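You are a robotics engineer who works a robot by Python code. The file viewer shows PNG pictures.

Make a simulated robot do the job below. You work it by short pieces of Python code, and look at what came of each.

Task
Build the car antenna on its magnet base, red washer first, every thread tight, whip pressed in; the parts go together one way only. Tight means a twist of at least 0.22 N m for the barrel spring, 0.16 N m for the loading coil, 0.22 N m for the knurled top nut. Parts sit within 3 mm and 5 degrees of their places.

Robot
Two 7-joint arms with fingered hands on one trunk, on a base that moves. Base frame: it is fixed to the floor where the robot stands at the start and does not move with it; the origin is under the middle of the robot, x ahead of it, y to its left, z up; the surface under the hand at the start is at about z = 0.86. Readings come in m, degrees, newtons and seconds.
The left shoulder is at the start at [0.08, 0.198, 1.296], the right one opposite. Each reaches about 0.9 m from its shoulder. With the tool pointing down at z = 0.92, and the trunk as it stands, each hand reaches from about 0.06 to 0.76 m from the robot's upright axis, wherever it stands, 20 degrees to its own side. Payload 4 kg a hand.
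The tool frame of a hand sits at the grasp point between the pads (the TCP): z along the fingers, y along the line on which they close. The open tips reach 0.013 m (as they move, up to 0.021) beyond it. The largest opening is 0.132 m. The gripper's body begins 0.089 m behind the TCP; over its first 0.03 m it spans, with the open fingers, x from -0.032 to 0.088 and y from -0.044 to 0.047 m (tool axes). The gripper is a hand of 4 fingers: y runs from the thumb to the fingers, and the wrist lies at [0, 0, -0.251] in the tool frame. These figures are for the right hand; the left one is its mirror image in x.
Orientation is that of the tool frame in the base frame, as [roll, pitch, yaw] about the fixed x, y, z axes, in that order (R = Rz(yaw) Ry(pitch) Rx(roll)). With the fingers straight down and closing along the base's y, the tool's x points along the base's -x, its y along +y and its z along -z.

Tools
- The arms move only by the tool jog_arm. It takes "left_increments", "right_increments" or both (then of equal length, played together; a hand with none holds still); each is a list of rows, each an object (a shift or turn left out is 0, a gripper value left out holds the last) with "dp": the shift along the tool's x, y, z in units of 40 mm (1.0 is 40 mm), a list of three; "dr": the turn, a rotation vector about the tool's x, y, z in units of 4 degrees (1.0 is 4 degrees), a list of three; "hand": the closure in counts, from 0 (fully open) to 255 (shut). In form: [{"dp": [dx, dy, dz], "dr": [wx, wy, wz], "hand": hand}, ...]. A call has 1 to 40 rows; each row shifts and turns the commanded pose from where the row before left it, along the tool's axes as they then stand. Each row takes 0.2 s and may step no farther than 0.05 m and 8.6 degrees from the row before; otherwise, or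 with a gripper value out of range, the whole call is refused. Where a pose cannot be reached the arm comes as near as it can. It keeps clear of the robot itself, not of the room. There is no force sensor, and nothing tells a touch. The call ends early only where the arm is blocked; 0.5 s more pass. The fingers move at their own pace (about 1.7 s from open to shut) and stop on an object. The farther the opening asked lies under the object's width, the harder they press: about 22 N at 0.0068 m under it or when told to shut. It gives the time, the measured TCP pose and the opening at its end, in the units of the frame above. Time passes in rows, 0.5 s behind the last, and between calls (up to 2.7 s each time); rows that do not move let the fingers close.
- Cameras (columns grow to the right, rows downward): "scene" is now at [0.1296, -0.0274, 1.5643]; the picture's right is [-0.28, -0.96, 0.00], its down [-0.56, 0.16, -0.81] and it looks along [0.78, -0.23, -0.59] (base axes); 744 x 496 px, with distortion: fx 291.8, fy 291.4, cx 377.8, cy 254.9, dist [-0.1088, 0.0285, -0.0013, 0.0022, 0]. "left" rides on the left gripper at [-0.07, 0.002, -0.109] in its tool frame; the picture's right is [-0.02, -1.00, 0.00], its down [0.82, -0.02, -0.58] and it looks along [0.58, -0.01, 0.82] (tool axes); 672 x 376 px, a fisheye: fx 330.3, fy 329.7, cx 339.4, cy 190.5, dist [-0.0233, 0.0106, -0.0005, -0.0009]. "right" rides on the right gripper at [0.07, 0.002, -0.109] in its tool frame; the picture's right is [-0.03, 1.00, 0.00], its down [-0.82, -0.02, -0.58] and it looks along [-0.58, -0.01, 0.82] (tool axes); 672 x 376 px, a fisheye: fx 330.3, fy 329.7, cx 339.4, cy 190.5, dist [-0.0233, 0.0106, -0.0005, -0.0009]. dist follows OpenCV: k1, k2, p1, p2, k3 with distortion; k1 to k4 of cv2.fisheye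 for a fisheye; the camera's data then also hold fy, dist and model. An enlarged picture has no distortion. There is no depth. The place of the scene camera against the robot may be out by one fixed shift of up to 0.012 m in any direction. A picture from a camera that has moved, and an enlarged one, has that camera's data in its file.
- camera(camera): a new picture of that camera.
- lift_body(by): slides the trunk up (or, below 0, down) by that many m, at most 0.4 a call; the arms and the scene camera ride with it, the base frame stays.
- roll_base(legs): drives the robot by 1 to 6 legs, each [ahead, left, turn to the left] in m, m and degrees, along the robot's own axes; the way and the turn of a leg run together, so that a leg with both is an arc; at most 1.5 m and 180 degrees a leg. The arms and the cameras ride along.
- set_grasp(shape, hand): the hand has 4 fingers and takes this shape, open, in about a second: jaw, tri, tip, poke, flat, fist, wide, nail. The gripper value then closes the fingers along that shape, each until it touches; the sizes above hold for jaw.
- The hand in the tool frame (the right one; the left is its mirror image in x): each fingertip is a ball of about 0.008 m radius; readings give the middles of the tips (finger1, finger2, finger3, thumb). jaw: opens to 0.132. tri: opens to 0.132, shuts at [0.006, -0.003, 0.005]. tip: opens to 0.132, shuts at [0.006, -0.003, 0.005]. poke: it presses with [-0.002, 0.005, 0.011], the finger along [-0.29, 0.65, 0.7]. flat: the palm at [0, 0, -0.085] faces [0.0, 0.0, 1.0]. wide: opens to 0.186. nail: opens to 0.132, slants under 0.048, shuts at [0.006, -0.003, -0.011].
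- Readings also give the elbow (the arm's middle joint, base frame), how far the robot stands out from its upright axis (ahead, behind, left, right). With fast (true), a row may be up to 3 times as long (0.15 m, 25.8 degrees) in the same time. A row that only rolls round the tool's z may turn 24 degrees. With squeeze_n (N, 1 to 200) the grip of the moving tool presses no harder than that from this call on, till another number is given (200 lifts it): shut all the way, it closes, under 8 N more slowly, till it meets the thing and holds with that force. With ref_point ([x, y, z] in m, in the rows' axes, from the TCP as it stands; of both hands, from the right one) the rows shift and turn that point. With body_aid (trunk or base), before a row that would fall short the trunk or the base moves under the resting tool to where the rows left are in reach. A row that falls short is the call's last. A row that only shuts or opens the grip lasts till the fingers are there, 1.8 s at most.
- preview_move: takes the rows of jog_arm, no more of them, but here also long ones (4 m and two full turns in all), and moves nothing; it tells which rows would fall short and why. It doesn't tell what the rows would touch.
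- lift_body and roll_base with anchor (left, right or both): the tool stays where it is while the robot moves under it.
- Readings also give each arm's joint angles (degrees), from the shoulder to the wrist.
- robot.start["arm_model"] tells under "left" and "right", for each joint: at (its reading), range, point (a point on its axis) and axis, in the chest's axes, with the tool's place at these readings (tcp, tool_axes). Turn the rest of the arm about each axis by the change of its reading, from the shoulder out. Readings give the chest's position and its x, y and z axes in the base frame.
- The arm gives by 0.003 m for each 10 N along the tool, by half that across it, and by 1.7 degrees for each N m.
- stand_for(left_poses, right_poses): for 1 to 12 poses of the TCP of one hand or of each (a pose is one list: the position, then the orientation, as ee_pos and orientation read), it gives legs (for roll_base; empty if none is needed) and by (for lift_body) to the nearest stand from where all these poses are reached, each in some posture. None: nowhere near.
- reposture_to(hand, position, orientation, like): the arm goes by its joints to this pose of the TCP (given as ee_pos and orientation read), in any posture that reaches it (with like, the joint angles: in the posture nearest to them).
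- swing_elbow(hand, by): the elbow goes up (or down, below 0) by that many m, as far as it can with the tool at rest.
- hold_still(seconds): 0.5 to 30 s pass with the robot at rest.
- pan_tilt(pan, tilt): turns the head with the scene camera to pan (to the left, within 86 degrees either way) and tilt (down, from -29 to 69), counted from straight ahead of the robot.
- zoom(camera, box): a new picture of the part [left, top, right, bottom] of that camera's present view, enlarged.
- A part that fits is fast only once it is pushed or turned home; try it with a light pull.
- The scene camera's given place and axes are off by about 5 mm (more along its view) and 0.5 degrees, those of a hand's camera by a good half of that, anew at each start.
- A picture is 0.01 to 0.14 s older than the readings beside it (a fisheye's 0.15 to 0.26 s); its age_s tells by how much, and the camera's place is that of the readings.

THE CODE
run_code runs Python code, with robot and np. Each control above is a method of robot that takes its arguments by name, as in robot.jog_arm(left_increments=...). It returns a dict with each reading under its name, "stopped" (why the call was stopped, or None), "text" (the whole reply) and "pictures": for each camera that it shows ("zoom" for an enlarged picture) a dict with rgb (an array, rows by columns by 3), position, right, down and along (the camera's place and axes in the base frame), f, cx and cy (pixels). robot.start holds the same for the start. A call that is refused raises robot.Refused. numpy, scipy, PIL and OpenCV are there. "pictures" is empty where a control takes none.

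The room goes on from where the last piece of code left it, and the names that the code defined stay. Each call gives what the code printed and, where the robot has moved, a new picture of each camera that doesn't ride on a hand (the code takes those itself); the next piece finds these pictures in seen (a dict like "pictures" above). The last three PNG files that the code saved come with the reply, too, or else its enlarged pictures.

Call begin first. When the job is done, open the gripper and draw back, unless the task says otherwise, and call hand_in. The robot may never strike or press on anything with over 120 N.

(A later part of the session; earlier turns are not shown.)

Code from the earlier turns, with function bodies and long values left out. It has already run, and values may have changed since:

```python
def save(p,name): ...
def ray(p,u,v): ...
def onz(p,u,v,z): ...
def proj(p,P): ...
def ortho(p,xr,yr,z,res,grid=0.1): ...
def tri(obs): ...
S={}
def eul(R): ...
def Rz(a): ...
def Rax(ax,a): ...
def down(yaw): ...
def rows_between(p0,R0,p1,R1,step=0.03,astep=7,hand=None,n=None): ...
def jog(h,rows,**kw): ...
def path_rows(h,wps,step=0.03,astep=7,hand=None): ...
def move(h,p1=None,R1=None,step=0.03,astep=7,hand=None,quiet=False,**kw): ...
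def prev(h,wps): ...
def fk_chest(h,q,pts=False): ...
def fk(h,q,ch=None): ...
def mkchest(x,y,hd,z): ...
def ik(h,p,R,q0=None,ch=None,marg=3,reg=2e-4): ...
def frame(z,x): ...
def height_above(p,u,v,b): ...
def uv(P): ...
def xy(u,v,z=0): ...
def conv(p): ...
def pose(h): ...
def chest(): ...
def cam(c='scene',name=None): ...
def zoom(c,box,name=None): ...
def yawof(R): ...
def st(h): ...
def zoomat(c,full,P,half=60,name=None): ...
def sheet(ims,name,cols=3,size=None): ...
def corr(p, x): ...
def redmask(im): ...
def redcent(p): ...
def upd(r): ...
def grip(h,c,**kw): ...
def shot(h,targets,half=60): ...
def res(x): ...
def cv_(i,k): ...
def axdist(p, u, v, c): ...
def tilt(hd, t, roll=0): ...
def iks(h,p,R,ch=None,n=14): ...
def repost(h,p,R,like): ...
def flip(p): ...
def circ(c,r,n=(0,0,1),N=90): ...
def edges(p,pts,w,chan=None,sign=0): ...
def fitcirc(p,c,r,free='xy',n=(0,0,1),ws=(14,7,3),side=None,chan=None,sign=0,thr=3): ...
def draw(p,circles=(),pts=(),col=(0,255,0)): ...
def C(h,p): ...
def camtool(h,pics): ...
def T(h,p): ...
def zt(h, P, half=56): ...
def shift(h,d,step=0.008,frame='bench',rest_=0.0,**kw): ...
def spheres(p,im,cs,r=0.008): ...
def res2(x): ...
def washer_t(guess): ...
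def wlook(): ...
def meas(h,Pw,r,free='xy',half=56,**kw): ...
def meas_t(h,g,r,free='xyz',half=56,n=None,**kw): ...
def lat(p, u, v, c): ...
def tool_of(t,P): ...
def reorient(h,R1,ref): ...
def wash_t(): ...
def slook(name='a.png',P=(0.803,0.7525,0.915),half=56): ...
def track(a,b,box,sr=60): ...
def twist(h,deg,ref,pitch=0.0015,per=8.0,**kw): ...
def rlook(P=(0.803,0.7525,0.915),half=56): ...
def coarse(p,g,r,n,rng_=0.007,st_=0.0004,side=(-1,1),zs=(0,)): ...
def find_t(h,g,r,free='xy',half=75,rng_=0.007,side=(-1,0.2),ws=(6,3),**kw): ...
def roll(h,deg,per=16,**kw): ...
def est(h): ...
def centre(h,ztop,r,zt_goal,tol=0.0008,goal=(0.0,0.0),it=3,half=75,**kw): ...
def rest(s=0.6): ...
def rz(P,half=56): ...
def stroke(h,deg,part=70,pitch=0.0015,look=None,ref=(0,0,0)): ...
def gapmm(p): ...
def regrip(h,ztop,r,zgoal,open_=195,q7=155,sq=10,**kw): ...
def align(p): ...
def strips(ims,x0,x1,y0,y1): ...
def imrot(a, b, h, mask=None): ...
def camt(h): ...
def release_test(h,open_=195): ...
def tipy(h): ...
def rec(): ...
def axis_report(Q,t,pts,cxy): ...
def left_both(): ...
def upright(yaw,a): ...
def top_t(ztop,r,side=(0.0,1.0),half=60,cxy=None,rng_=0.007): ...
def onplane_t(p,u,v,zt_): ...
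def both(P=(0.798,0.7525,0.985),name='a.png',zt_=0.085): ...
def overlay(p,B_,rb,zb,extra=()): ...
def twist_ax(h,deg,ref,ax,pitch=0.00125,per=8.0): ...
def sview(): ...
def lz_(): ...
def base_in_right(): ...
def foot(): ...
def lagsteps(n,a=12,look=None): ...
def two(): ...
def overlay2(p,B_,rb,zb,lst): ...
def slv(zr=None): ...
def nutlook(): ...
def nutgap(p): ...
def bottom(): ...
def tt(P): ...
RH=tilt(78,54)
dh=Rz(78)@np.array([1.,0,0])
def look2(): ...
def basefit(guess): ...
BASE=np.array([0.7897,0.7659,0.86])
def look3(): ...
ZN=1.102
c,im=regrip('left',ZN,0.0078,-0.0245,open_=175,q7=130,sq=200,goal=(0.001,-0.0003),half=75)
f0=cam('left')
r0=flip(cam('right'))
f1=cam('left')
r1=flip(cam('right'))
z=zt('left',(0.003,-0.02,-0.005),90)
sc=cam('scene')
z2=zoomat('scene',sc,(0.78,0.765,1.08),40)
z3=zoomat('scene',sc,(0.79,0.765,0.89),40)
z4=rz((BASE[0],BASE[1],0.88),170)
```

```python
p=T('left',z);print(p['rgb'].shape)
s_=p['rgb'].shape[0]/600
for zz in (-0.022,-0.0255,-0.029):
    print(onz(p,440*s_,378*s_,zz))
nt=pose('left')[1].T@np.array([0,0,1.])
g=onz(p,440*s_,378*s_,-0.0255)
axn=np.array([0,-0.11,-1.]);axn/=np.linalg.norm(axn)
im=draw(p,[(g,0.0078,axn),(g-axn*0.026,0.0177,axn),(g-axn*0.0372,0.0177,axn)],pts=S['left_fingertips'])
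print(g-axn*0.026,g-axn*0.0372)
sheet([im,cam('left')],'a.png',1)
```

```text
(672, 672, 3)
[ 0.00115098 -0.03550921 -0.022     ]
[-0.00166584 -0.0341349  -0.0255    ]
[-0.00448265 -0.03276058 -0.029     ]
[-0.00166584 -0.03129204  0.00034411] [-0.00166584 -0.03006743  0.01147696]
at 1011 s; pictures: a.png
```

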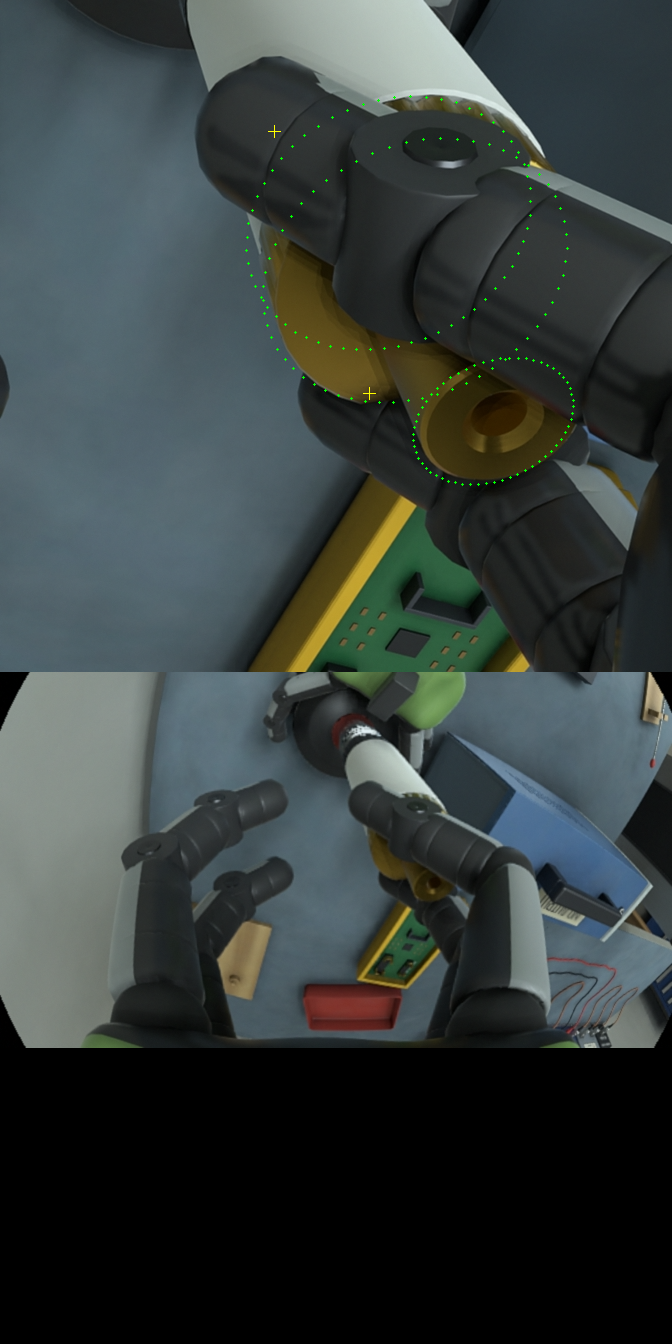

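```python
ims=[]
for k in range(2):
    shift('left',[0,0.008,0],frame='tool',step=0.002,rest_=0.6)
    print(np.array(S['left_fingertips'])[2:]*1e3,tipy('right'))
    ims+=[cam('left'),flip(cam('right'))]
sheet(ims,'a.png',2)
```

```text
[[ 17.4 -30.1   6.1]
 [-19.9 -16.2   1.6]] [ 60.8  49.5 -50.4 -53.5]
[[ 18.1 -31.7   5.6]
 [-19.9 -16.2   1.6]] [ 60.8  50.7 -49.7 -53.9]
at 1015 s; pictures: scene, a.png
```

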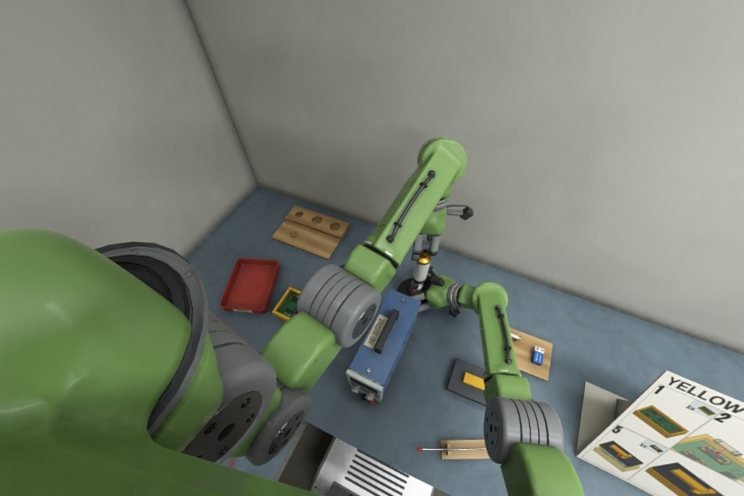

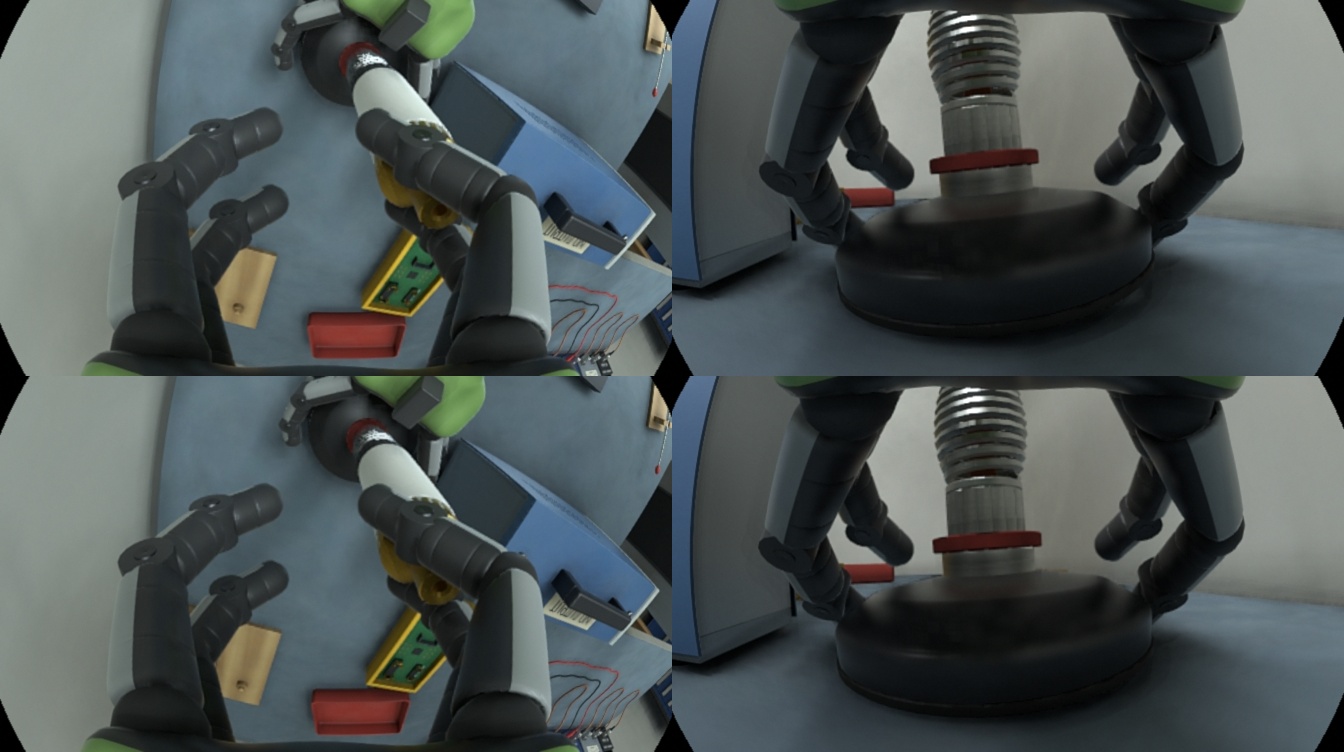

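```python
ims=[]
for k in range(2):
    shift('left',[0,0.007,0],frame='tool',step=0.002,rest_=0.6)
    print(np.array(S['left_fingertips'])[2:]*1e3,tipy('right'))
    ims+=[cam('left'),flip(cam('right'))]
st('left')
sheet(ims,'a.png',2)
```

```text
[[ 18.7 -33.3   5.6]
 [-19.7 -17.6   2.6]] [ 60.8  50.7 -49.7 -53.9]
[[ 17.2 -34.5   5.5]
 [-19.5 -18.7   2.8]] [ 60.8  50.7 -49.7 -53. ]
left [0.8181 0.7723 1.0785] z [ 0.005  0.007 -1.   ] yaw -71.6 w 0.0383 q [-8.5, 6.3, 75.9, 27.9, 54.6, -141.6, 82.9] elb [0.516 0.82  1.258] chest [0.252 0.654 1.414] t 1018.6
at 1019 s; pictures: scene, a.png
```

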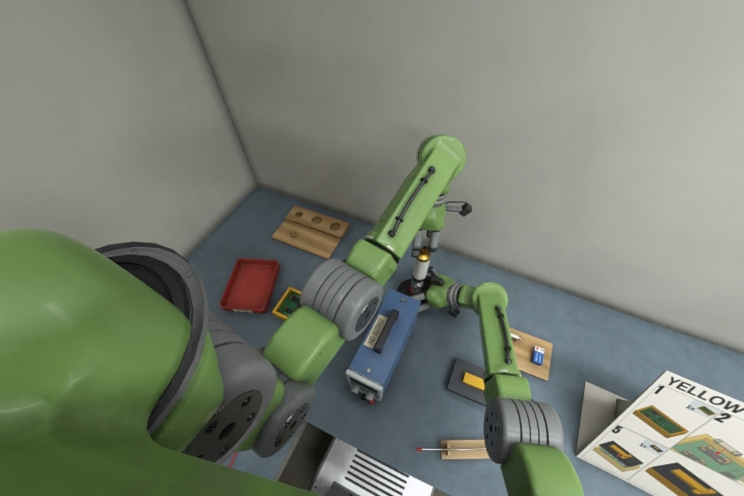

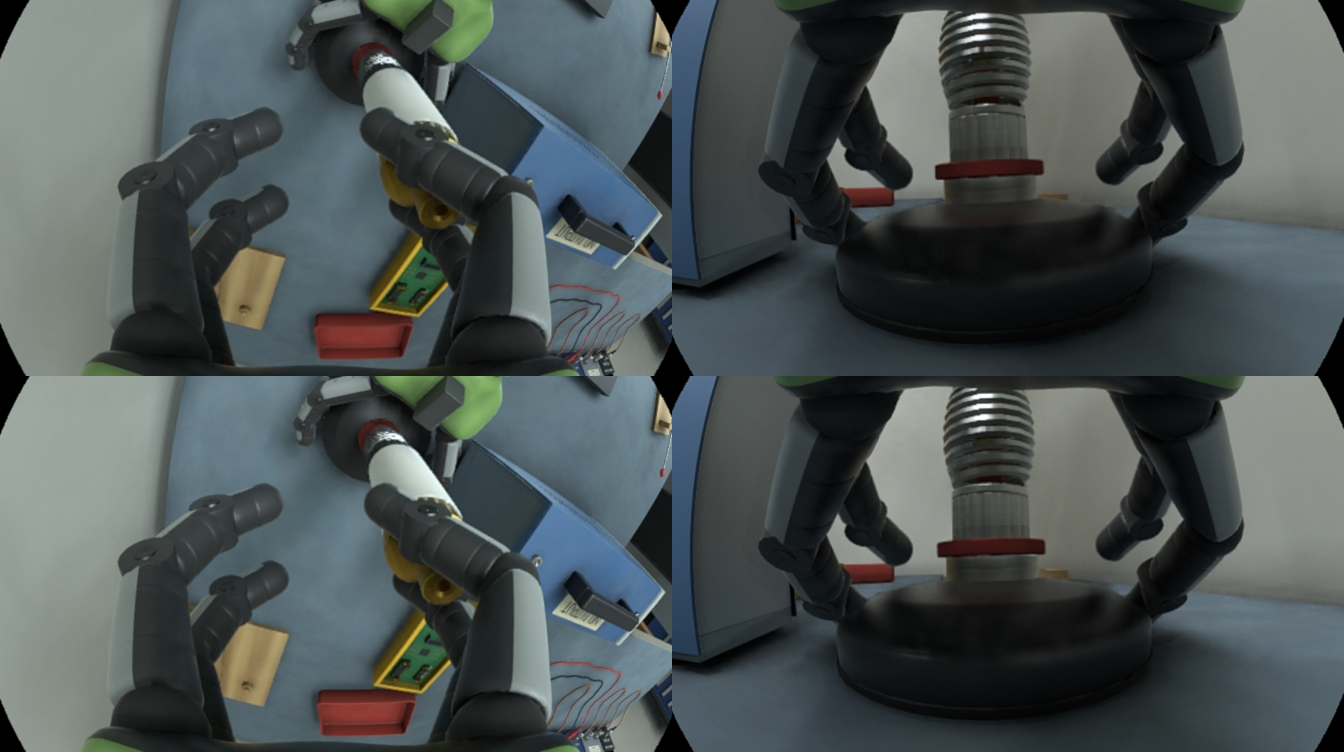

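```python
ims=[]
shift('left',[0,0.003,0],frame='tool',step=0.0015,rest_=0.5)
for k in range(2):
    shift('left',[0,0.001,-0.005],frame='tool',step=0.0013,rest_=0.6)
    print(np.array(S['left_fingertips'])[2:]*1e3,tipy('right'))
    ims+=[cam('left'),flip(cam('right'))]
st('left')
sheet(ims,'a.png',2)
```

```text
[[ 18.2 -36.4   6.7]
 [-20.2 -20.8   2.5]] [ 60.8  50.7 -49.7 -53.6]
[[ 18.9 -38.    7.8]
 [-20.  -21.1   5.1]] [ 59.5  50.7 -49.7 -53.6]
left [0.8216 0.7741 1.0818] z [ 0.022  0.013 -1.   ] yaw -71.6 w 0.0398 q [-8.4, 6.4, 76.1, 28.4, 53.9, -141.2, 82.2] elb [0.514 0.819 1.26 ] chest [0.253 0.656 1.414] t 1022.9
at 1023 s; pictures: scene, a.png
```

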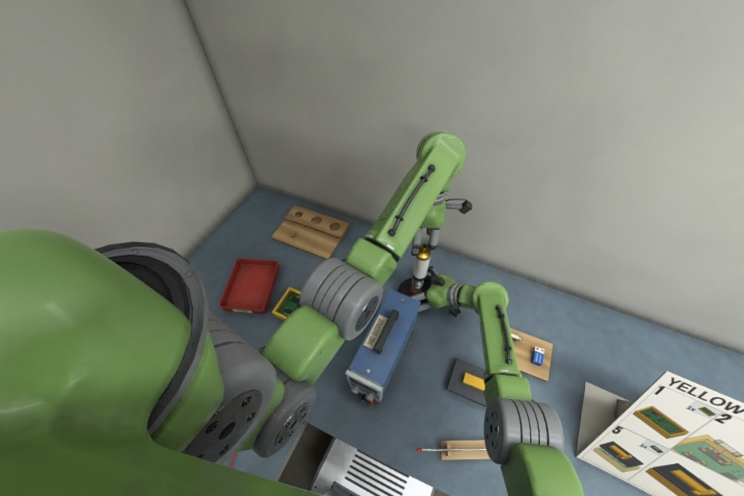

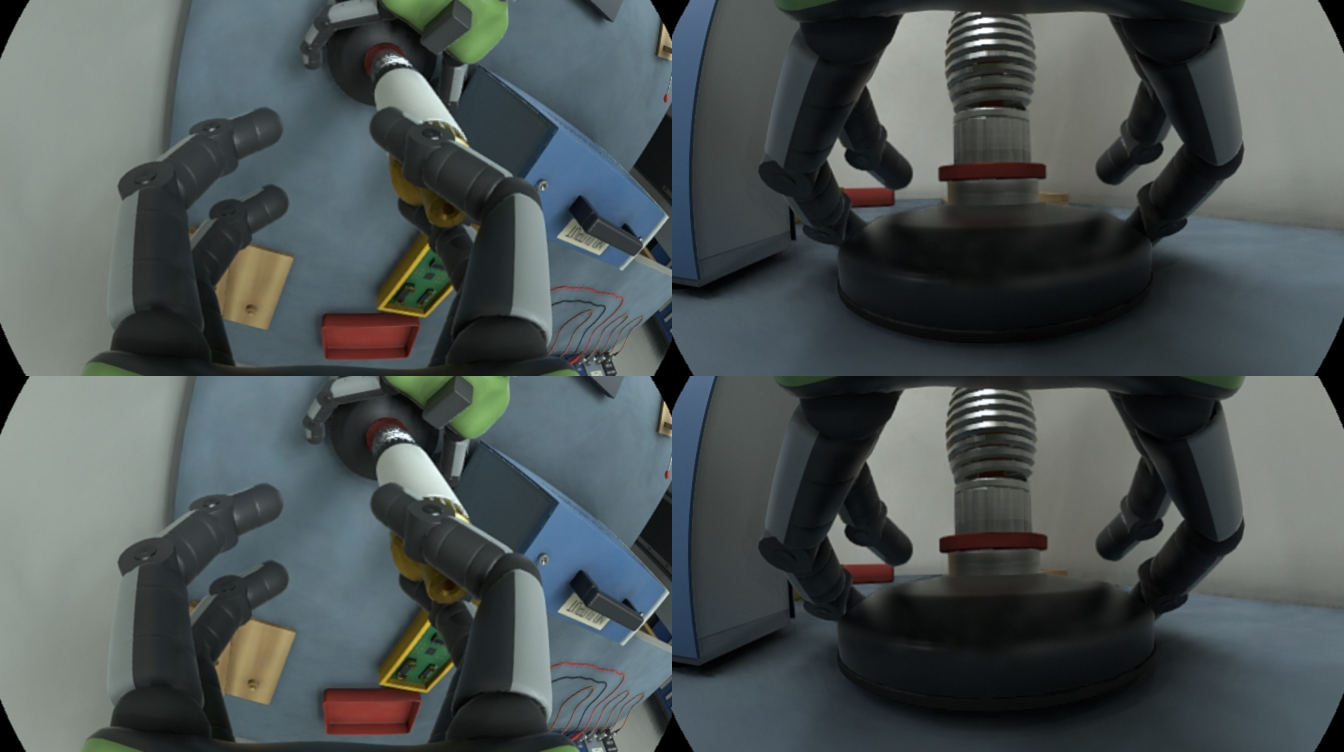

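```python
ims=[]
shift('left',[0,0,0.005],frame='tool',step=0.0017,rest_=0.6);st('left')
print(np.array(S['left_fingertips'])[2:]*1e3,tipy('right'))
ims+=[cam('left'),flip(cam('right'))]
for k in range(2):
    twist_ax('left',10,(-0.005,-0.038,0.01),(0,0,1),pitch=-0.03,per=2.5);rest(0.6)
    print(np.array(S['left_fingertips'])[2:]*1e3,tipy('right'));st('left')
    ims+=[cam('left'),flip(cam('right'))]
sheet(ims,'a.png',2)
```

```text
left [0.822  0.7741 1.0799] z [ 0.014  0.008 -1.   ] yaw -71.5 w 0.0396 q [-8.4, 6.9, 75.5, 28.0, 53.9, -140.9, 82.1] elb [0.52  0.819 1.261] chest [0.253 0.654 1.416] t 1024.6
[[ 18.9 -38.    7.8]
 [-20.  -21.1   5.1]] [ 59.5  50.7 -49.7 -53.4]
[[ 18.  -28.2   4.5]
 [-18.5 -27.4   4.8]] [ 59.5  50.7 -49.7 -54. ]
left [0.8255 0.7681 1.0834] z [ 0.007  0.001 -1.   ] yaw -81.3 w 0.0419 q [-8.7, 9.2, 73.6, 27.8, 55.6, -142.3, 74.0] elb [0.529 0.817 1.263] chest [0.252 0.655 1.415] t 1026.4
[[ 18.  -28.2   4.5]
 [-19.1 -28.2   4.9]] [ 59.5  50.7 -49.7 -53.7]
left [0.8282 0.7585 1.0858] z [ 0.011  0.001 -1.   ] yaw -91.6 w 0.0412 q [-9.6, 10.5, 71.6, 29.7, 57.1, -144.5, 66.3] elb [0.529 0.813 1.259] chest [0.251 0.655 1.412] t 1028.3
at 1028 s; pictures: scene, a.png
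```

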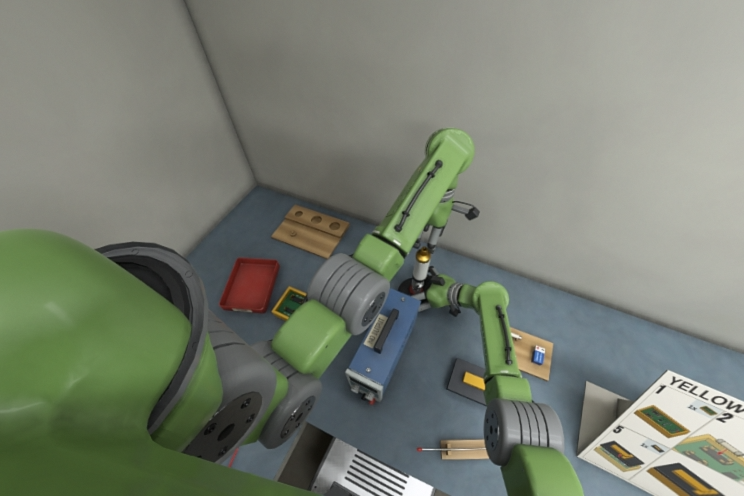

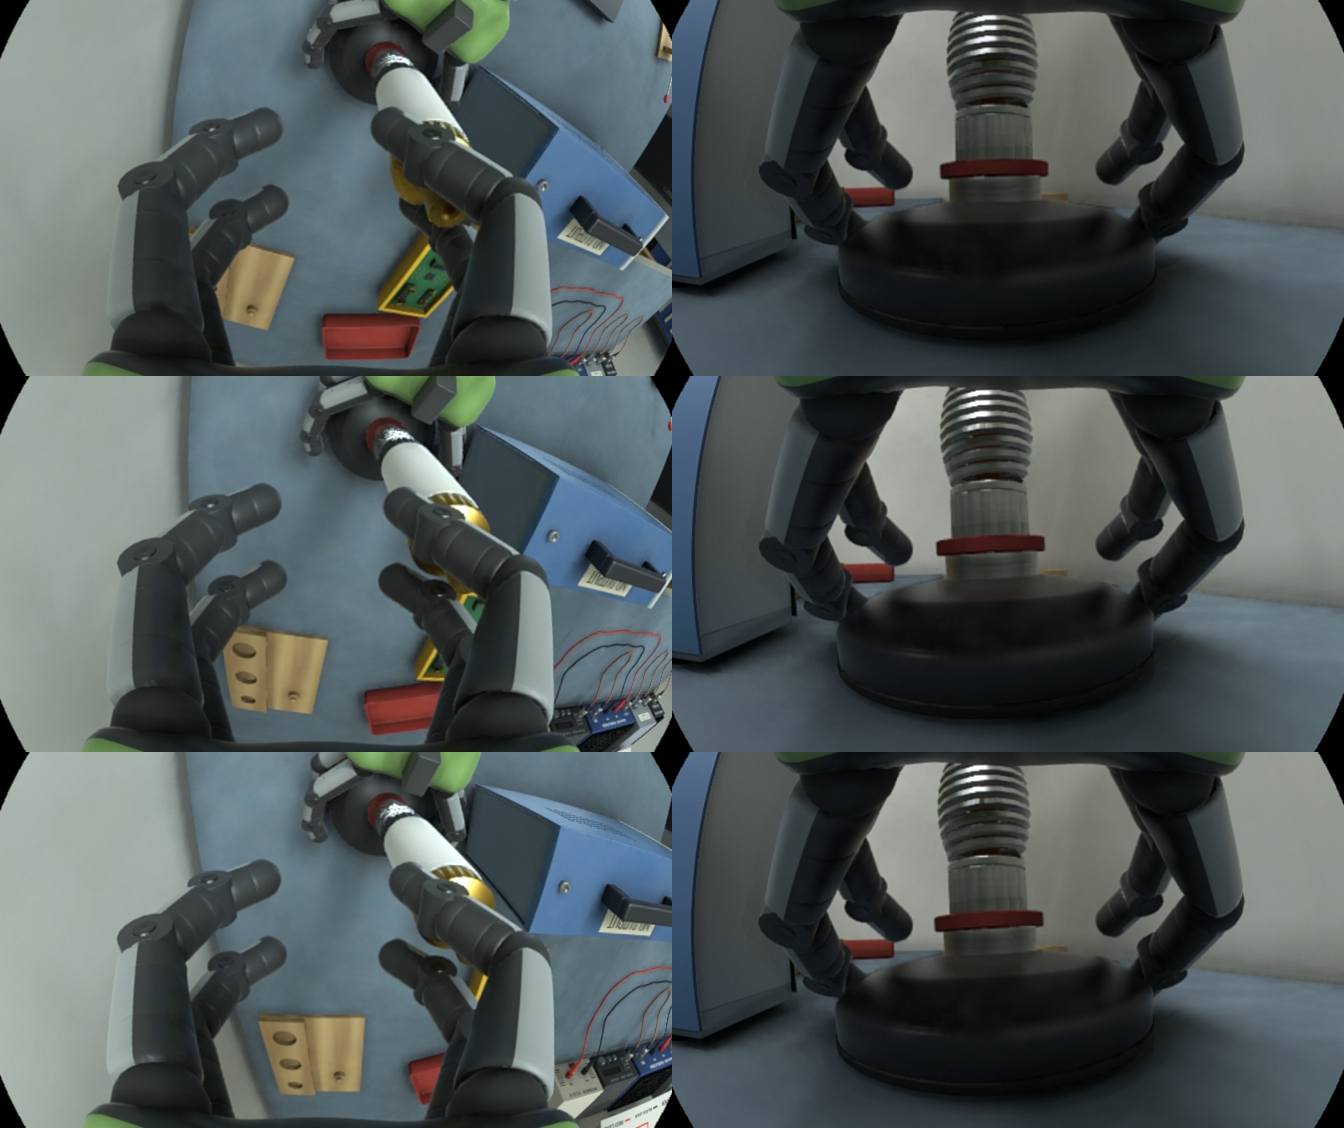

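```python
ims=[]
shift('left',[0.002,0.016,-0.002],frame='tool',step=0.003,rest_=0.6);st('left')
print(np.array(S['left_fingertips'])[2:]*1e3,tipy('right'))
ims+=[cam('left'),flip(cam('right'))]
sc=cam('scene')
z2=zoomat('scene',sc,(0.80,0.765,1.08),40)
sheet(ims,'a.png',2);sheet([z2],'b.png',1,600)
```

```text
left [0.8409 0.7607 1.0835] z [ 0.004  0.003 -1.   ] yaw -91.5 w 0.0413 q [-9.1, 15.3, 67.1, 28.3, 55.7, -142.7, 64.4] elb [0.543 0.815 1.263] chest [0.251 0.656 1.412] t 1030.6
[[ 18.  -28.2   4.5]
 [-17.9 -28.7   4.2]] [ 59.5  50.7 -49.7 -53.8]
at 1031 s; pictures: scene, a.png, b.png
```

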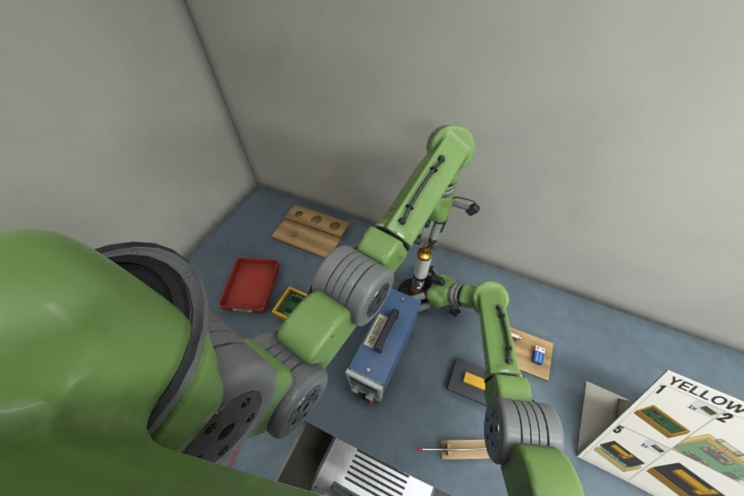

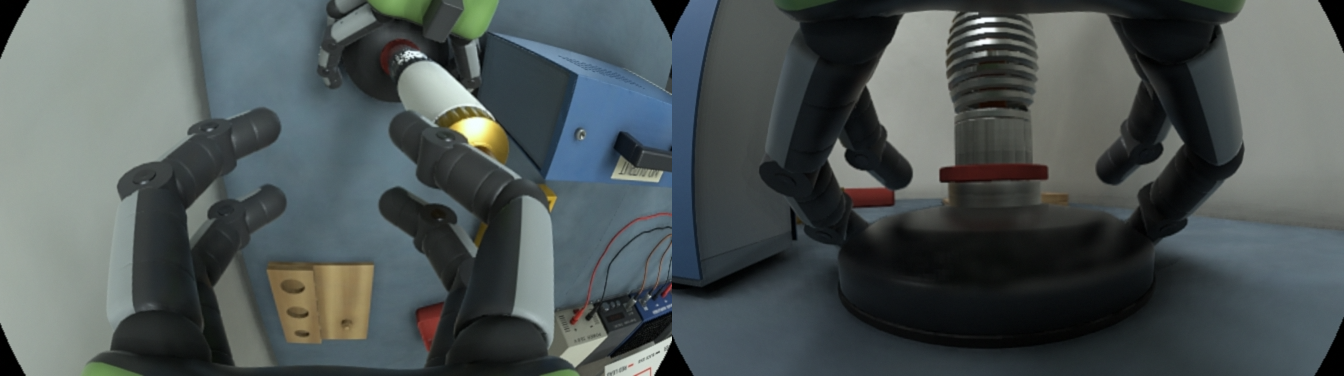

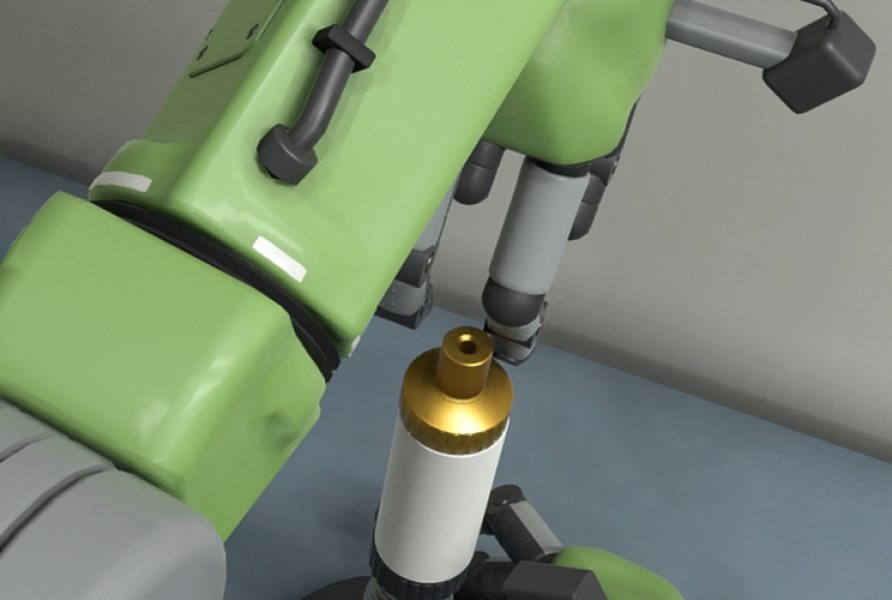

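```python
shift('left',[0,0.004,-0.01],frame='tool',step=0.004)
shift('left',[0,0,0.035],step=0.009,rest_=0.5);st('left')
grip('left',140)
Rg=down(-8)
Pn=np.array([0.789,0.763,1.102])
goal=Pn-Rg@np.array([0.018,0,0])+[0,0,0.024]
move('left',goal,None,step=0.015);
reorient('left',Rg,(0,0,0));rest(0.7);st('left')
zz=est('left')[2]-1.102
c,rr,q,im,p=find_t('left',(0.018,0,zz),0.0078,'xyr',half=75)
print(c,rr,q,est('left')+pose('left')[1]@c)
b,im2=basefit((0.789,0.763))
sheet([im,im2],'a.png',2,600)
```

```text
left [0.8442 0.7619 1.1292] z [ 0.005  0.003 -1.   ] yaw -91.7 w 0.0413 q [-9.2, 19.8, 73.5, 20.1, 60.3, -148.5, 69.1] elb [0.55  0.813 1.297] chest [0.252 0.654 1.407] t 1033.2
left [0.8071 0.7605 1.1279] z [ 0.009  0.003 -1.   ] yaw -91.6 w 0.0589 q [-10.0, 7.5, 86.1, 20.9, 62.3, -150.9, 71.9] elb [0.517 0.815 1.285] chest [0.251 0.654 1.407] t 1035.0
left [0.808  0.7593 1.1279] z [-0.007  0.001 -1.   ] yaw -8.1 w 0.0589 q [-9.9, 9.7, 88.5, 14.4, 60.5, -148.5, 153.3] elb [0.514 0.816 1.295] chest [0.25  0.655 1.403] t 1038.7
[ 0.01447152 -0.00280306  0.02599172] 0.008706444103448625 (19, 30) [0.79302772 0.75890061 1.10210166]
base [0.7895 0.7673 0.862 ] (9, 19)
at 1039 s; pictures: scene, a.png
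```

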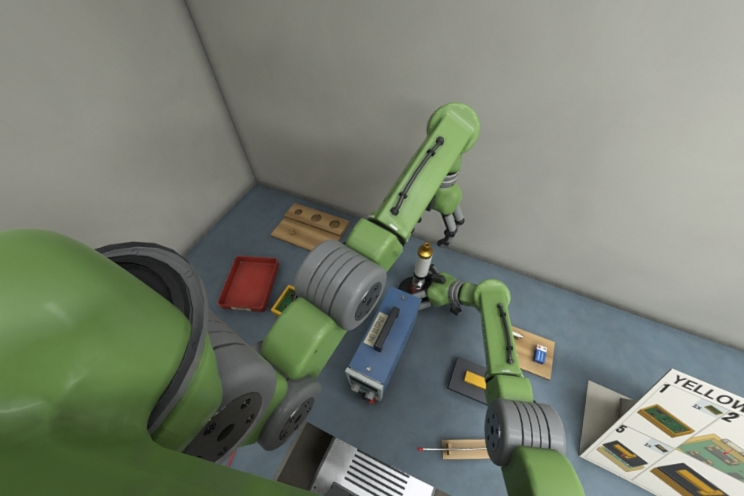

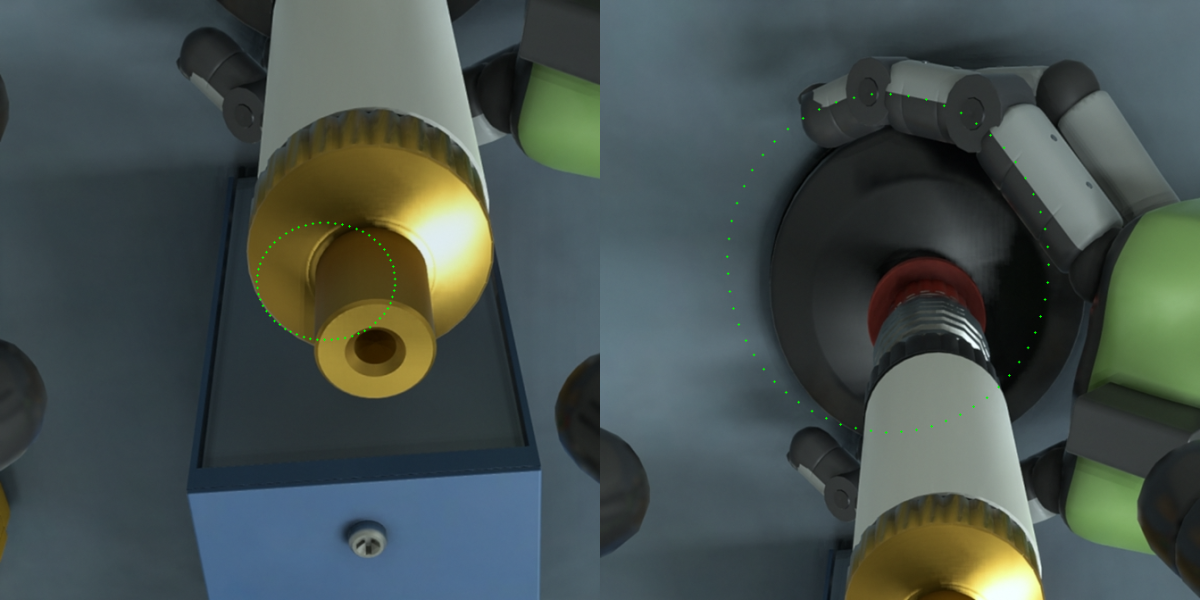

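```python
s_=672/600
g=onz(p,376*s_,349*s_,zz);print(g)
c,rr,q,im,p=find_t('left',g,0.0078,'xyr',half=75,rng_=0.003)
Pn=est('left')+pose('left')[1]@c
print(c,rr,q,Pn)
b,im2=basefit(Pn[:2])
sheet([im,im2],'a.png',2,600)
st('right')
```

```text
[ 0.02442929 -0.00962861  0.02599172]
[ 0.02488729 -0.0094685   0.02599172] 0.007513140806427705 (51, 51) [0.78177375 0.75377623 1.10217438]
base [0.7814 0.7541 0.862 ] (16, 30)
right [0.7923 0.7736 0.8875] z [ 0.169  0.792 -0.586] yaw 77.9 w 0.09 q [-16.5, 2.5, 40.8, 34.4, 75.3, -70.9, -154.5] elb [0.467 0.498 1.138] chest [0.25  0.655 1.403] t 1038.7
at 1039 s; pictures: a.png
```

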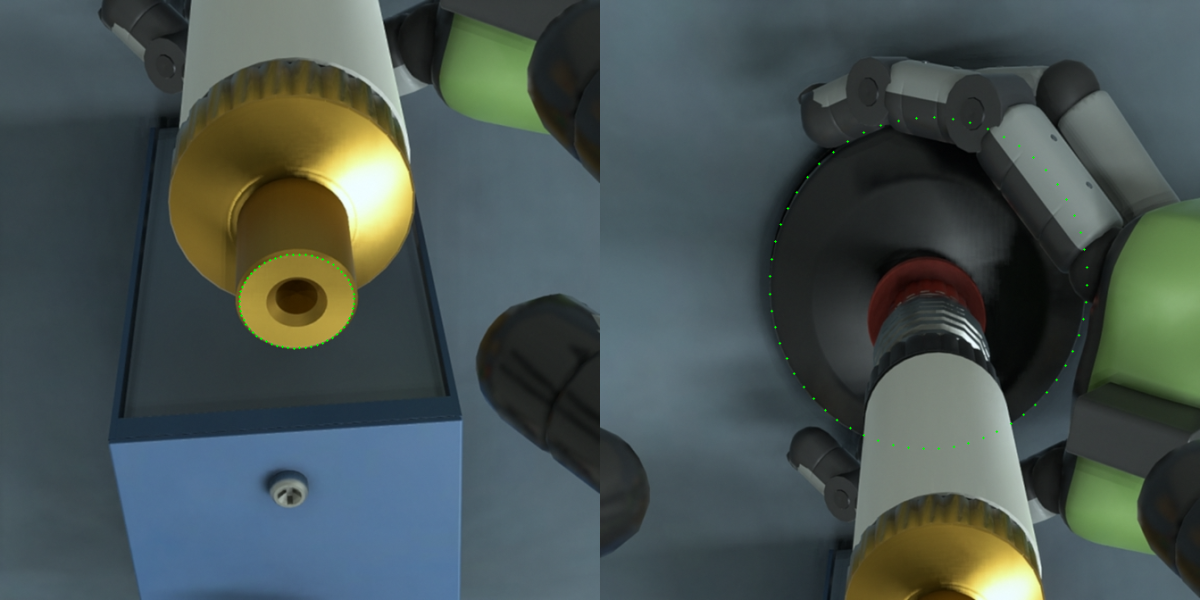

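```python
BASE=np.array([0.7816,0.7540,0.86])
grip('right',22);rest(0.5);print(tipy('right'))
PH=BASE+0.000*dh+[0,0,0.011]-RH@np.array([0.018,0,0.005])
d=PH+[0,0,0.001]-est('right');print(d)
shift('right',d,step=0.005,rest_=0.6);st('right');print(est('right')-PH)
for c_ in (40,55,72):
    grip('right',c_);rest(0.5);print(S['right_width'],tipy('right'))
r0=flip(cam('right'))
shift('right',[0.014,0,0],step=0.002,rest_=0.7);st('right');print(tipy('right'))
r1=flip(cam('right'))
zz=est('left')[2]-1.102
tR=pose('left')[1]
c,rr,q,im,p=find_t('left',tR.T@(np.array([0.795,0.754,1.102])-est('left')),0.0076,'xyr',half=75)
Pn=est('left')+tR@c;print(c,rr,q,Pn)
b,im2=basefit(Pn[:2])
sheet([im,im2],'a.png',2,600);sheet([r0,r1],'b.png',2)
```

```text
[ 67.9  69.  -68.4 -68.4]
[-0.00892879 -0.01244774  0.00120888]
right [0.783  0.7606 0.889 ] z [ 0.169  0.793 -0.585] yaw 78.0 w 0.1205 q [-15.2, -1.4, 43.2, 36.9, 75.6, -73.0, -153.7] elb [0.452 0.489 1.135] chest [0.25  0.654 1.403] t 1042.5
[-0.00039414 -0.00017443  0.00108949]
0.1096 [ 63.   63.4 -63.4 -64.7]
0.1052 [ 60.   59.7 -60.4 -61.8]
0.0957 [ 57.8  56.4 -53.9 -61.6]
right [0.7903 0.7601 0.8879] z [ 0.157  0.793 -0.589] yaw 77.8 w 0.0975 q [-14.8, 2.8, 40.6, 34.2, 76.1, -73.6, -154.1] elb [0.469 0.493 1.139] chest [0.247 0.654 1.401] t 1049.9
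[ 63.1  55.1 -54.6 -56.1]
[ 0.0077424  -0.0135132   0.02589086] 0.008059180252180645 (16, 35) [0.79694176 0.7477553  1.10198531]
base [0.7951 0.7466 0.862 ] (9, 21)
at 1050 s; pictures: scene, a.png, b.png
```

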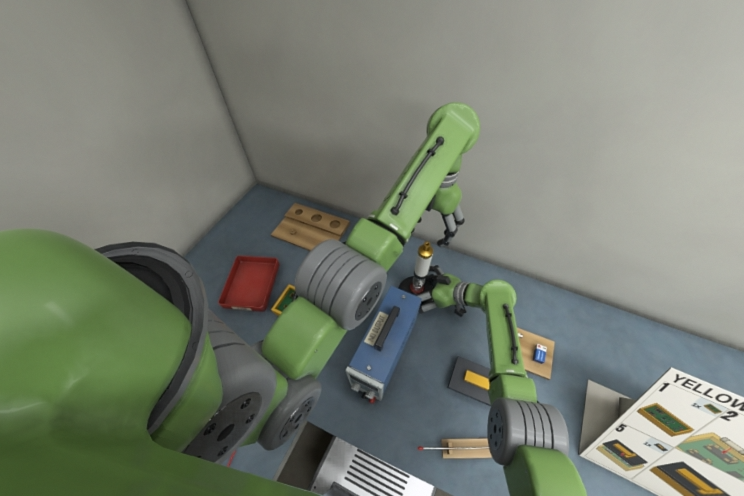

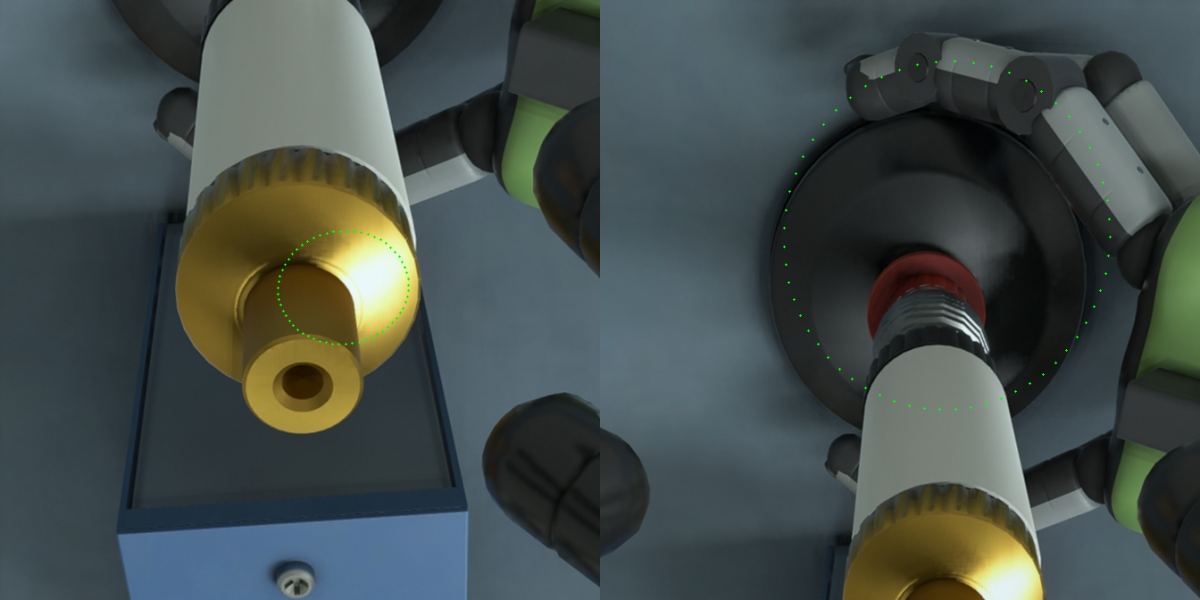

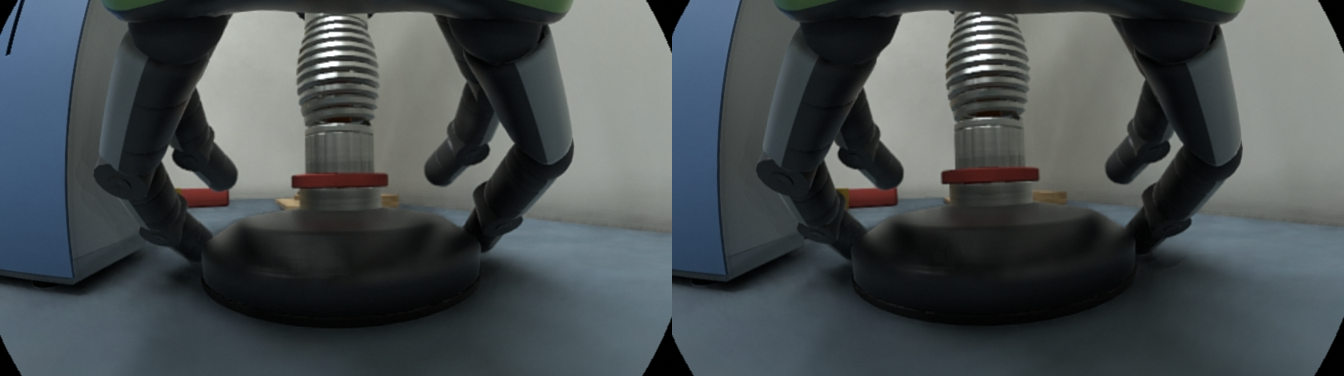

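```python
shift('right',[-0.012,0,0],step=0.003,rest_=0.7);st('right');print(tipy('right'))
zz=est('left')[2]-1.102
tR=pose('left')[1]
c,rr,q,im,p=find_t('left',tR.T@(np.array([0.7835,0.754,1.102])-est('left')),0.0076,'xyr',half=75,rng_=0.004)
Pn=est('left')+tR@c;print(c,rr,q,Pn)
b,im2=basefit(Pn[:2])
sheet([im,im2],'a.png',2,600);sheet([flip(cam('right'))],'b.png',2)
```

```text
right [0.7866 0.7619 0.8902] z [ 0.164  0.795 -0.584] yaw 78.5 w 0.0944 q [-15.0, 0.1, 42.1, 36.3, 76.1, -73.4, -154.3] elb [0.46  0.488 1.133] chest [0.251 0.655 1.402] t 1051.9
[ 54.7  55.1 -54.6 -59.7]
[ 0.01858694 -0.00961526  0.02481477] 0.00741483472442323 (51, 51) [0.78864642 0.75354638 1.10196398]
base [0.7868 0.7549 0.862 ] (24, 40)
at 1052 s; pictures: scene, a.png, b.png
```

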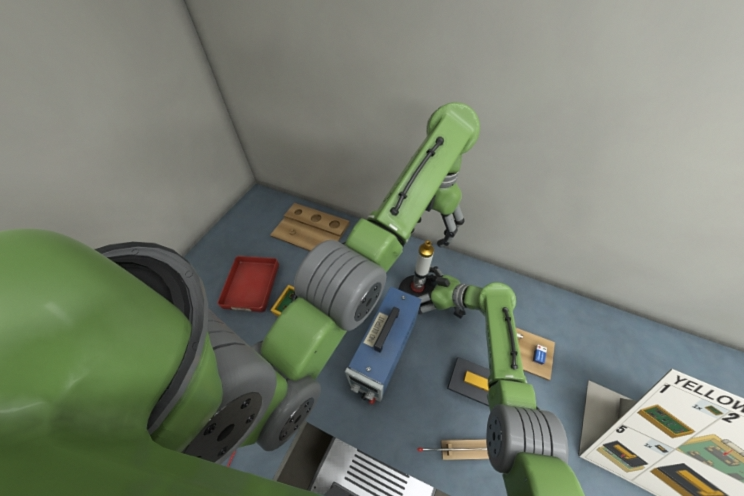

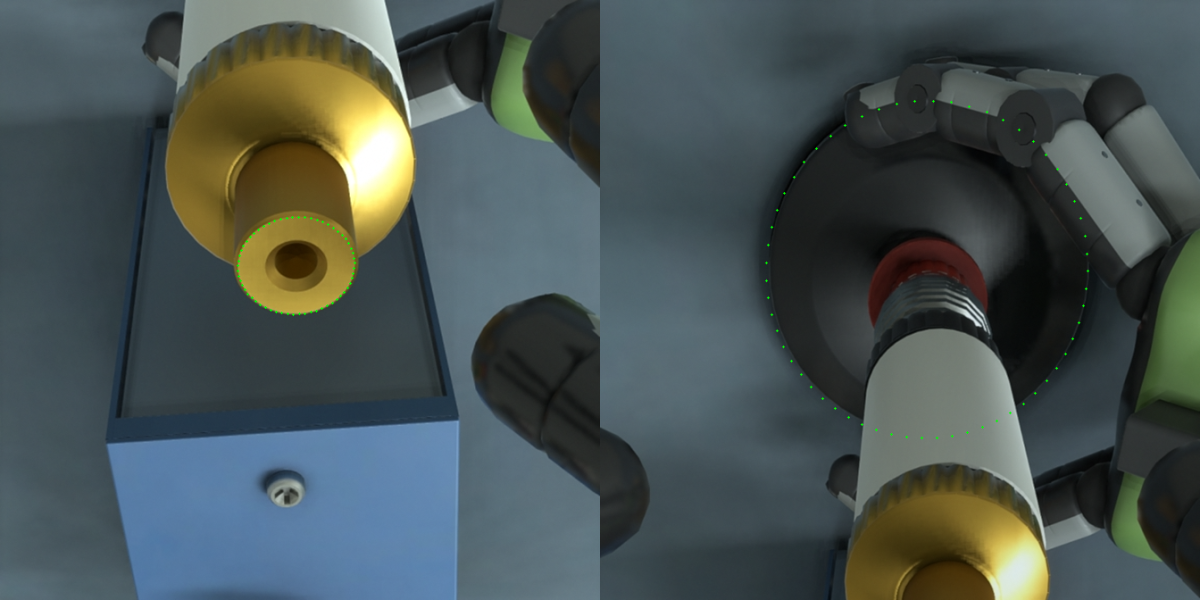

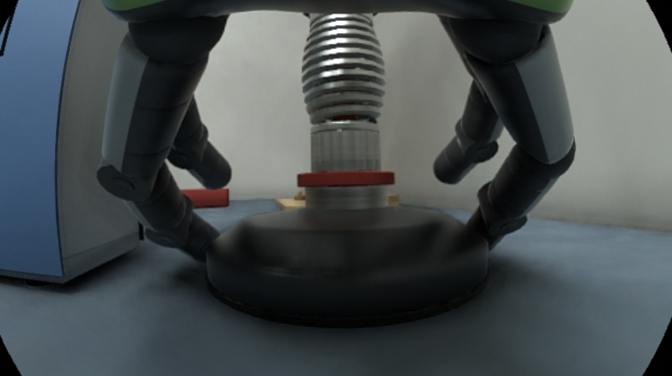

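```python
grip('right',80);rest(0.5);print(tipy('right'))
def centre2(ztop,zgoal,goal,g0,it=3):
    g=np.array(g0,float)
    for k in range(it):
        zz=est('left')[2]-ztop
        c,rr,q,im,p=find_t('left',(g[0],g[1],zz),0.0076,'xyr',half=75,rng_=0.005)
        d=np.array([c[0]-goal[0],c[1]-goal[1],zz-zgoal]);print('  centre',(d*1e3).round(1),round(rr*1e3,2),q)
        if q[0]<30: return None,im
        if np.hypot(d[0],d[1])<0.0008 and abs(d[2])<0.0013: break
        if k<it-1: shift('left',d,frame='tool',step=0.006,rest_=0.7);g=np.array(goal)
    return c,im
c,im=centre2(1.102,0.012,(0.019,-0.0003),(0.0186,-0.0096),it=2)
if c is not None:
    c,im=centre2(1.102,-0.0245,(0.019,-0.0003),c[:2],it=4)
st('left')
sheet([im],'a.png',1,600);sheet([cam('left')],'b.png',1,600)
```

```text
[ 56.5  51.2 -50.5 -61.5]
  centre [-0.  -9.3 13.4] 7.49 (51, 51)
  centre [-0.3  0.5 -0.3] 7.72 (42, 51)
  centre [-0.1  0.6 36.2] 7.57 (44, 51)
  centre [-1.3 -0.8 -0.5] 7.92 (48, 51)
  centre [-0.6  0.2 -0.8] 7.86 (48, 51)
left [0.807  0.7503 1.0768] z [-0.007  0.001 -1.   ] yaw -8.1 w 0.0589 q [-11.0, 5.5, 82.7, 20.6, 54.3, -140.5, 148.1] elb [0.512 0.812 1.266] chest [0.251 0.655 1.402] t 1059.2
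at 1059 s; pictures: scene, a.png, b.png
```

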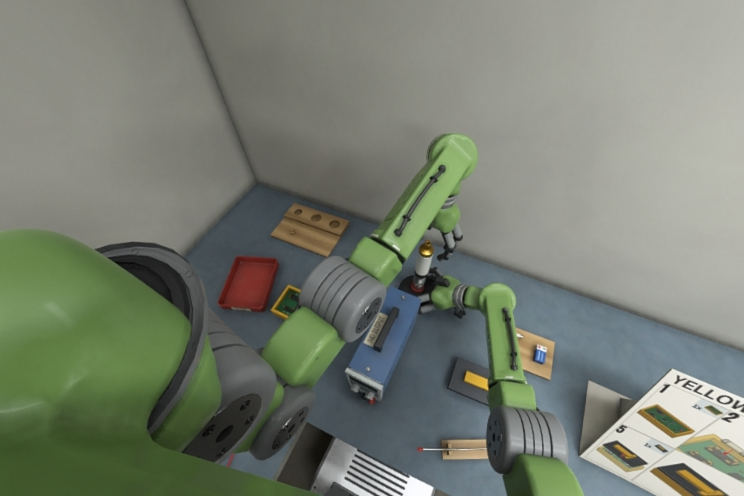

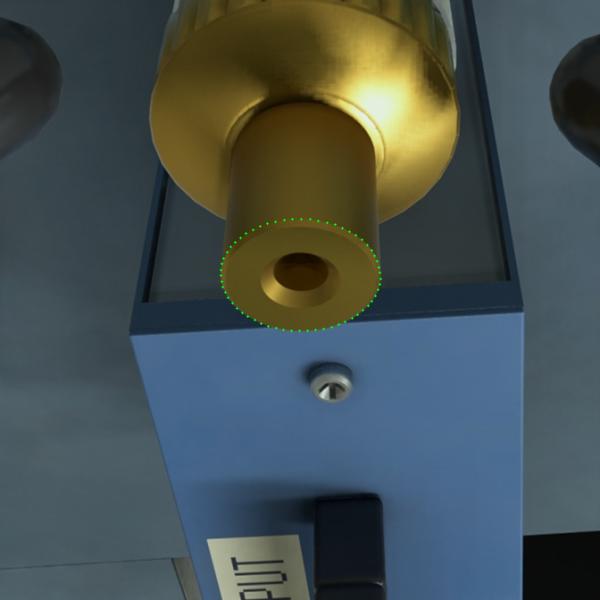

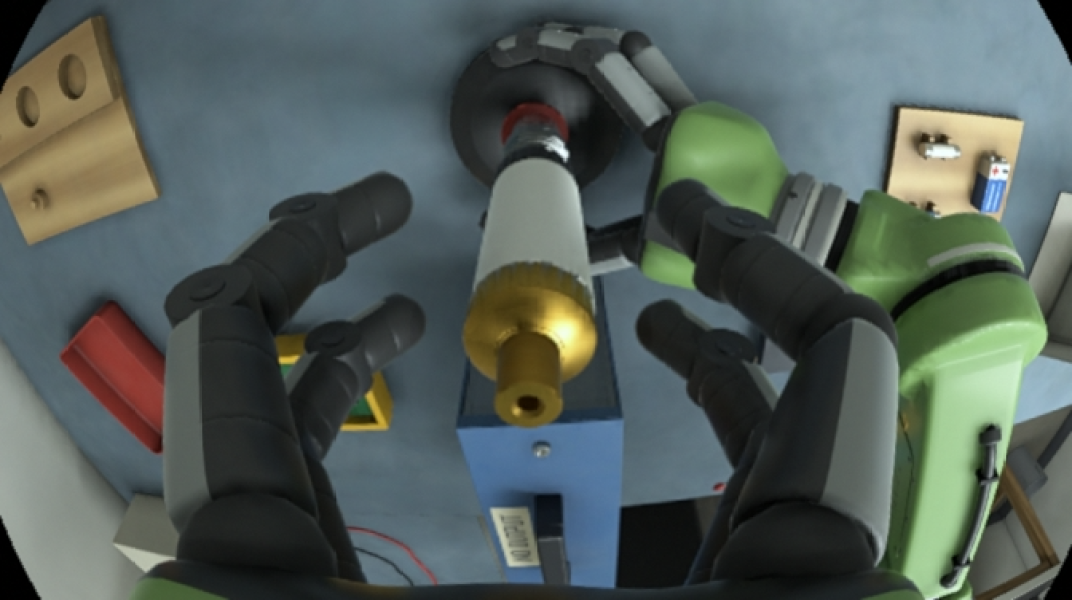

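```python
ims=[]
for c_ in (183,197,210):
    grip('left',c_,squeeze_n=200);rest(0.5);print(S['left_width'],(np.array(S['left_fingertips'])*1e3).round(1).tolist());
    ims.append(zt('left',(0.01,0,0.0),80))
st('left')
sheet(ims,'a.png',3,480)
```

```text
0.0379 [[-18.2, 26.5, 4.4], [17.8, 27.2, 4.7], [17.8, -27.4, 5.2], [-18.4, -26.2, 5.0]]
0.0298 [[-18.4, 23.4, 5.3], [18.5, 23.8, 5.9], [18.6, -23.9, 6.2], [-17.9, -23.1, 5.3]]
0.0237 [[-18.0, 19.0, 5.0], [17.9, 23.4, 6.2], [17.9, -23.0, 6.2], [-18.5, -18.2, 4.9]]
left [0.8081 0.751  1.078 ] z [-0.007  0.001 -1.   ] yaw -7.9 w 0.0237 q [-11.0, 5.7, 82.8, 20.5, 54.4, -140.6, 148.2] elb [0.512 0.812 1.27 ] chest [0.251 0.655 1.402] t 1064.0
at 1064 s; pictures: scene, a.png
```

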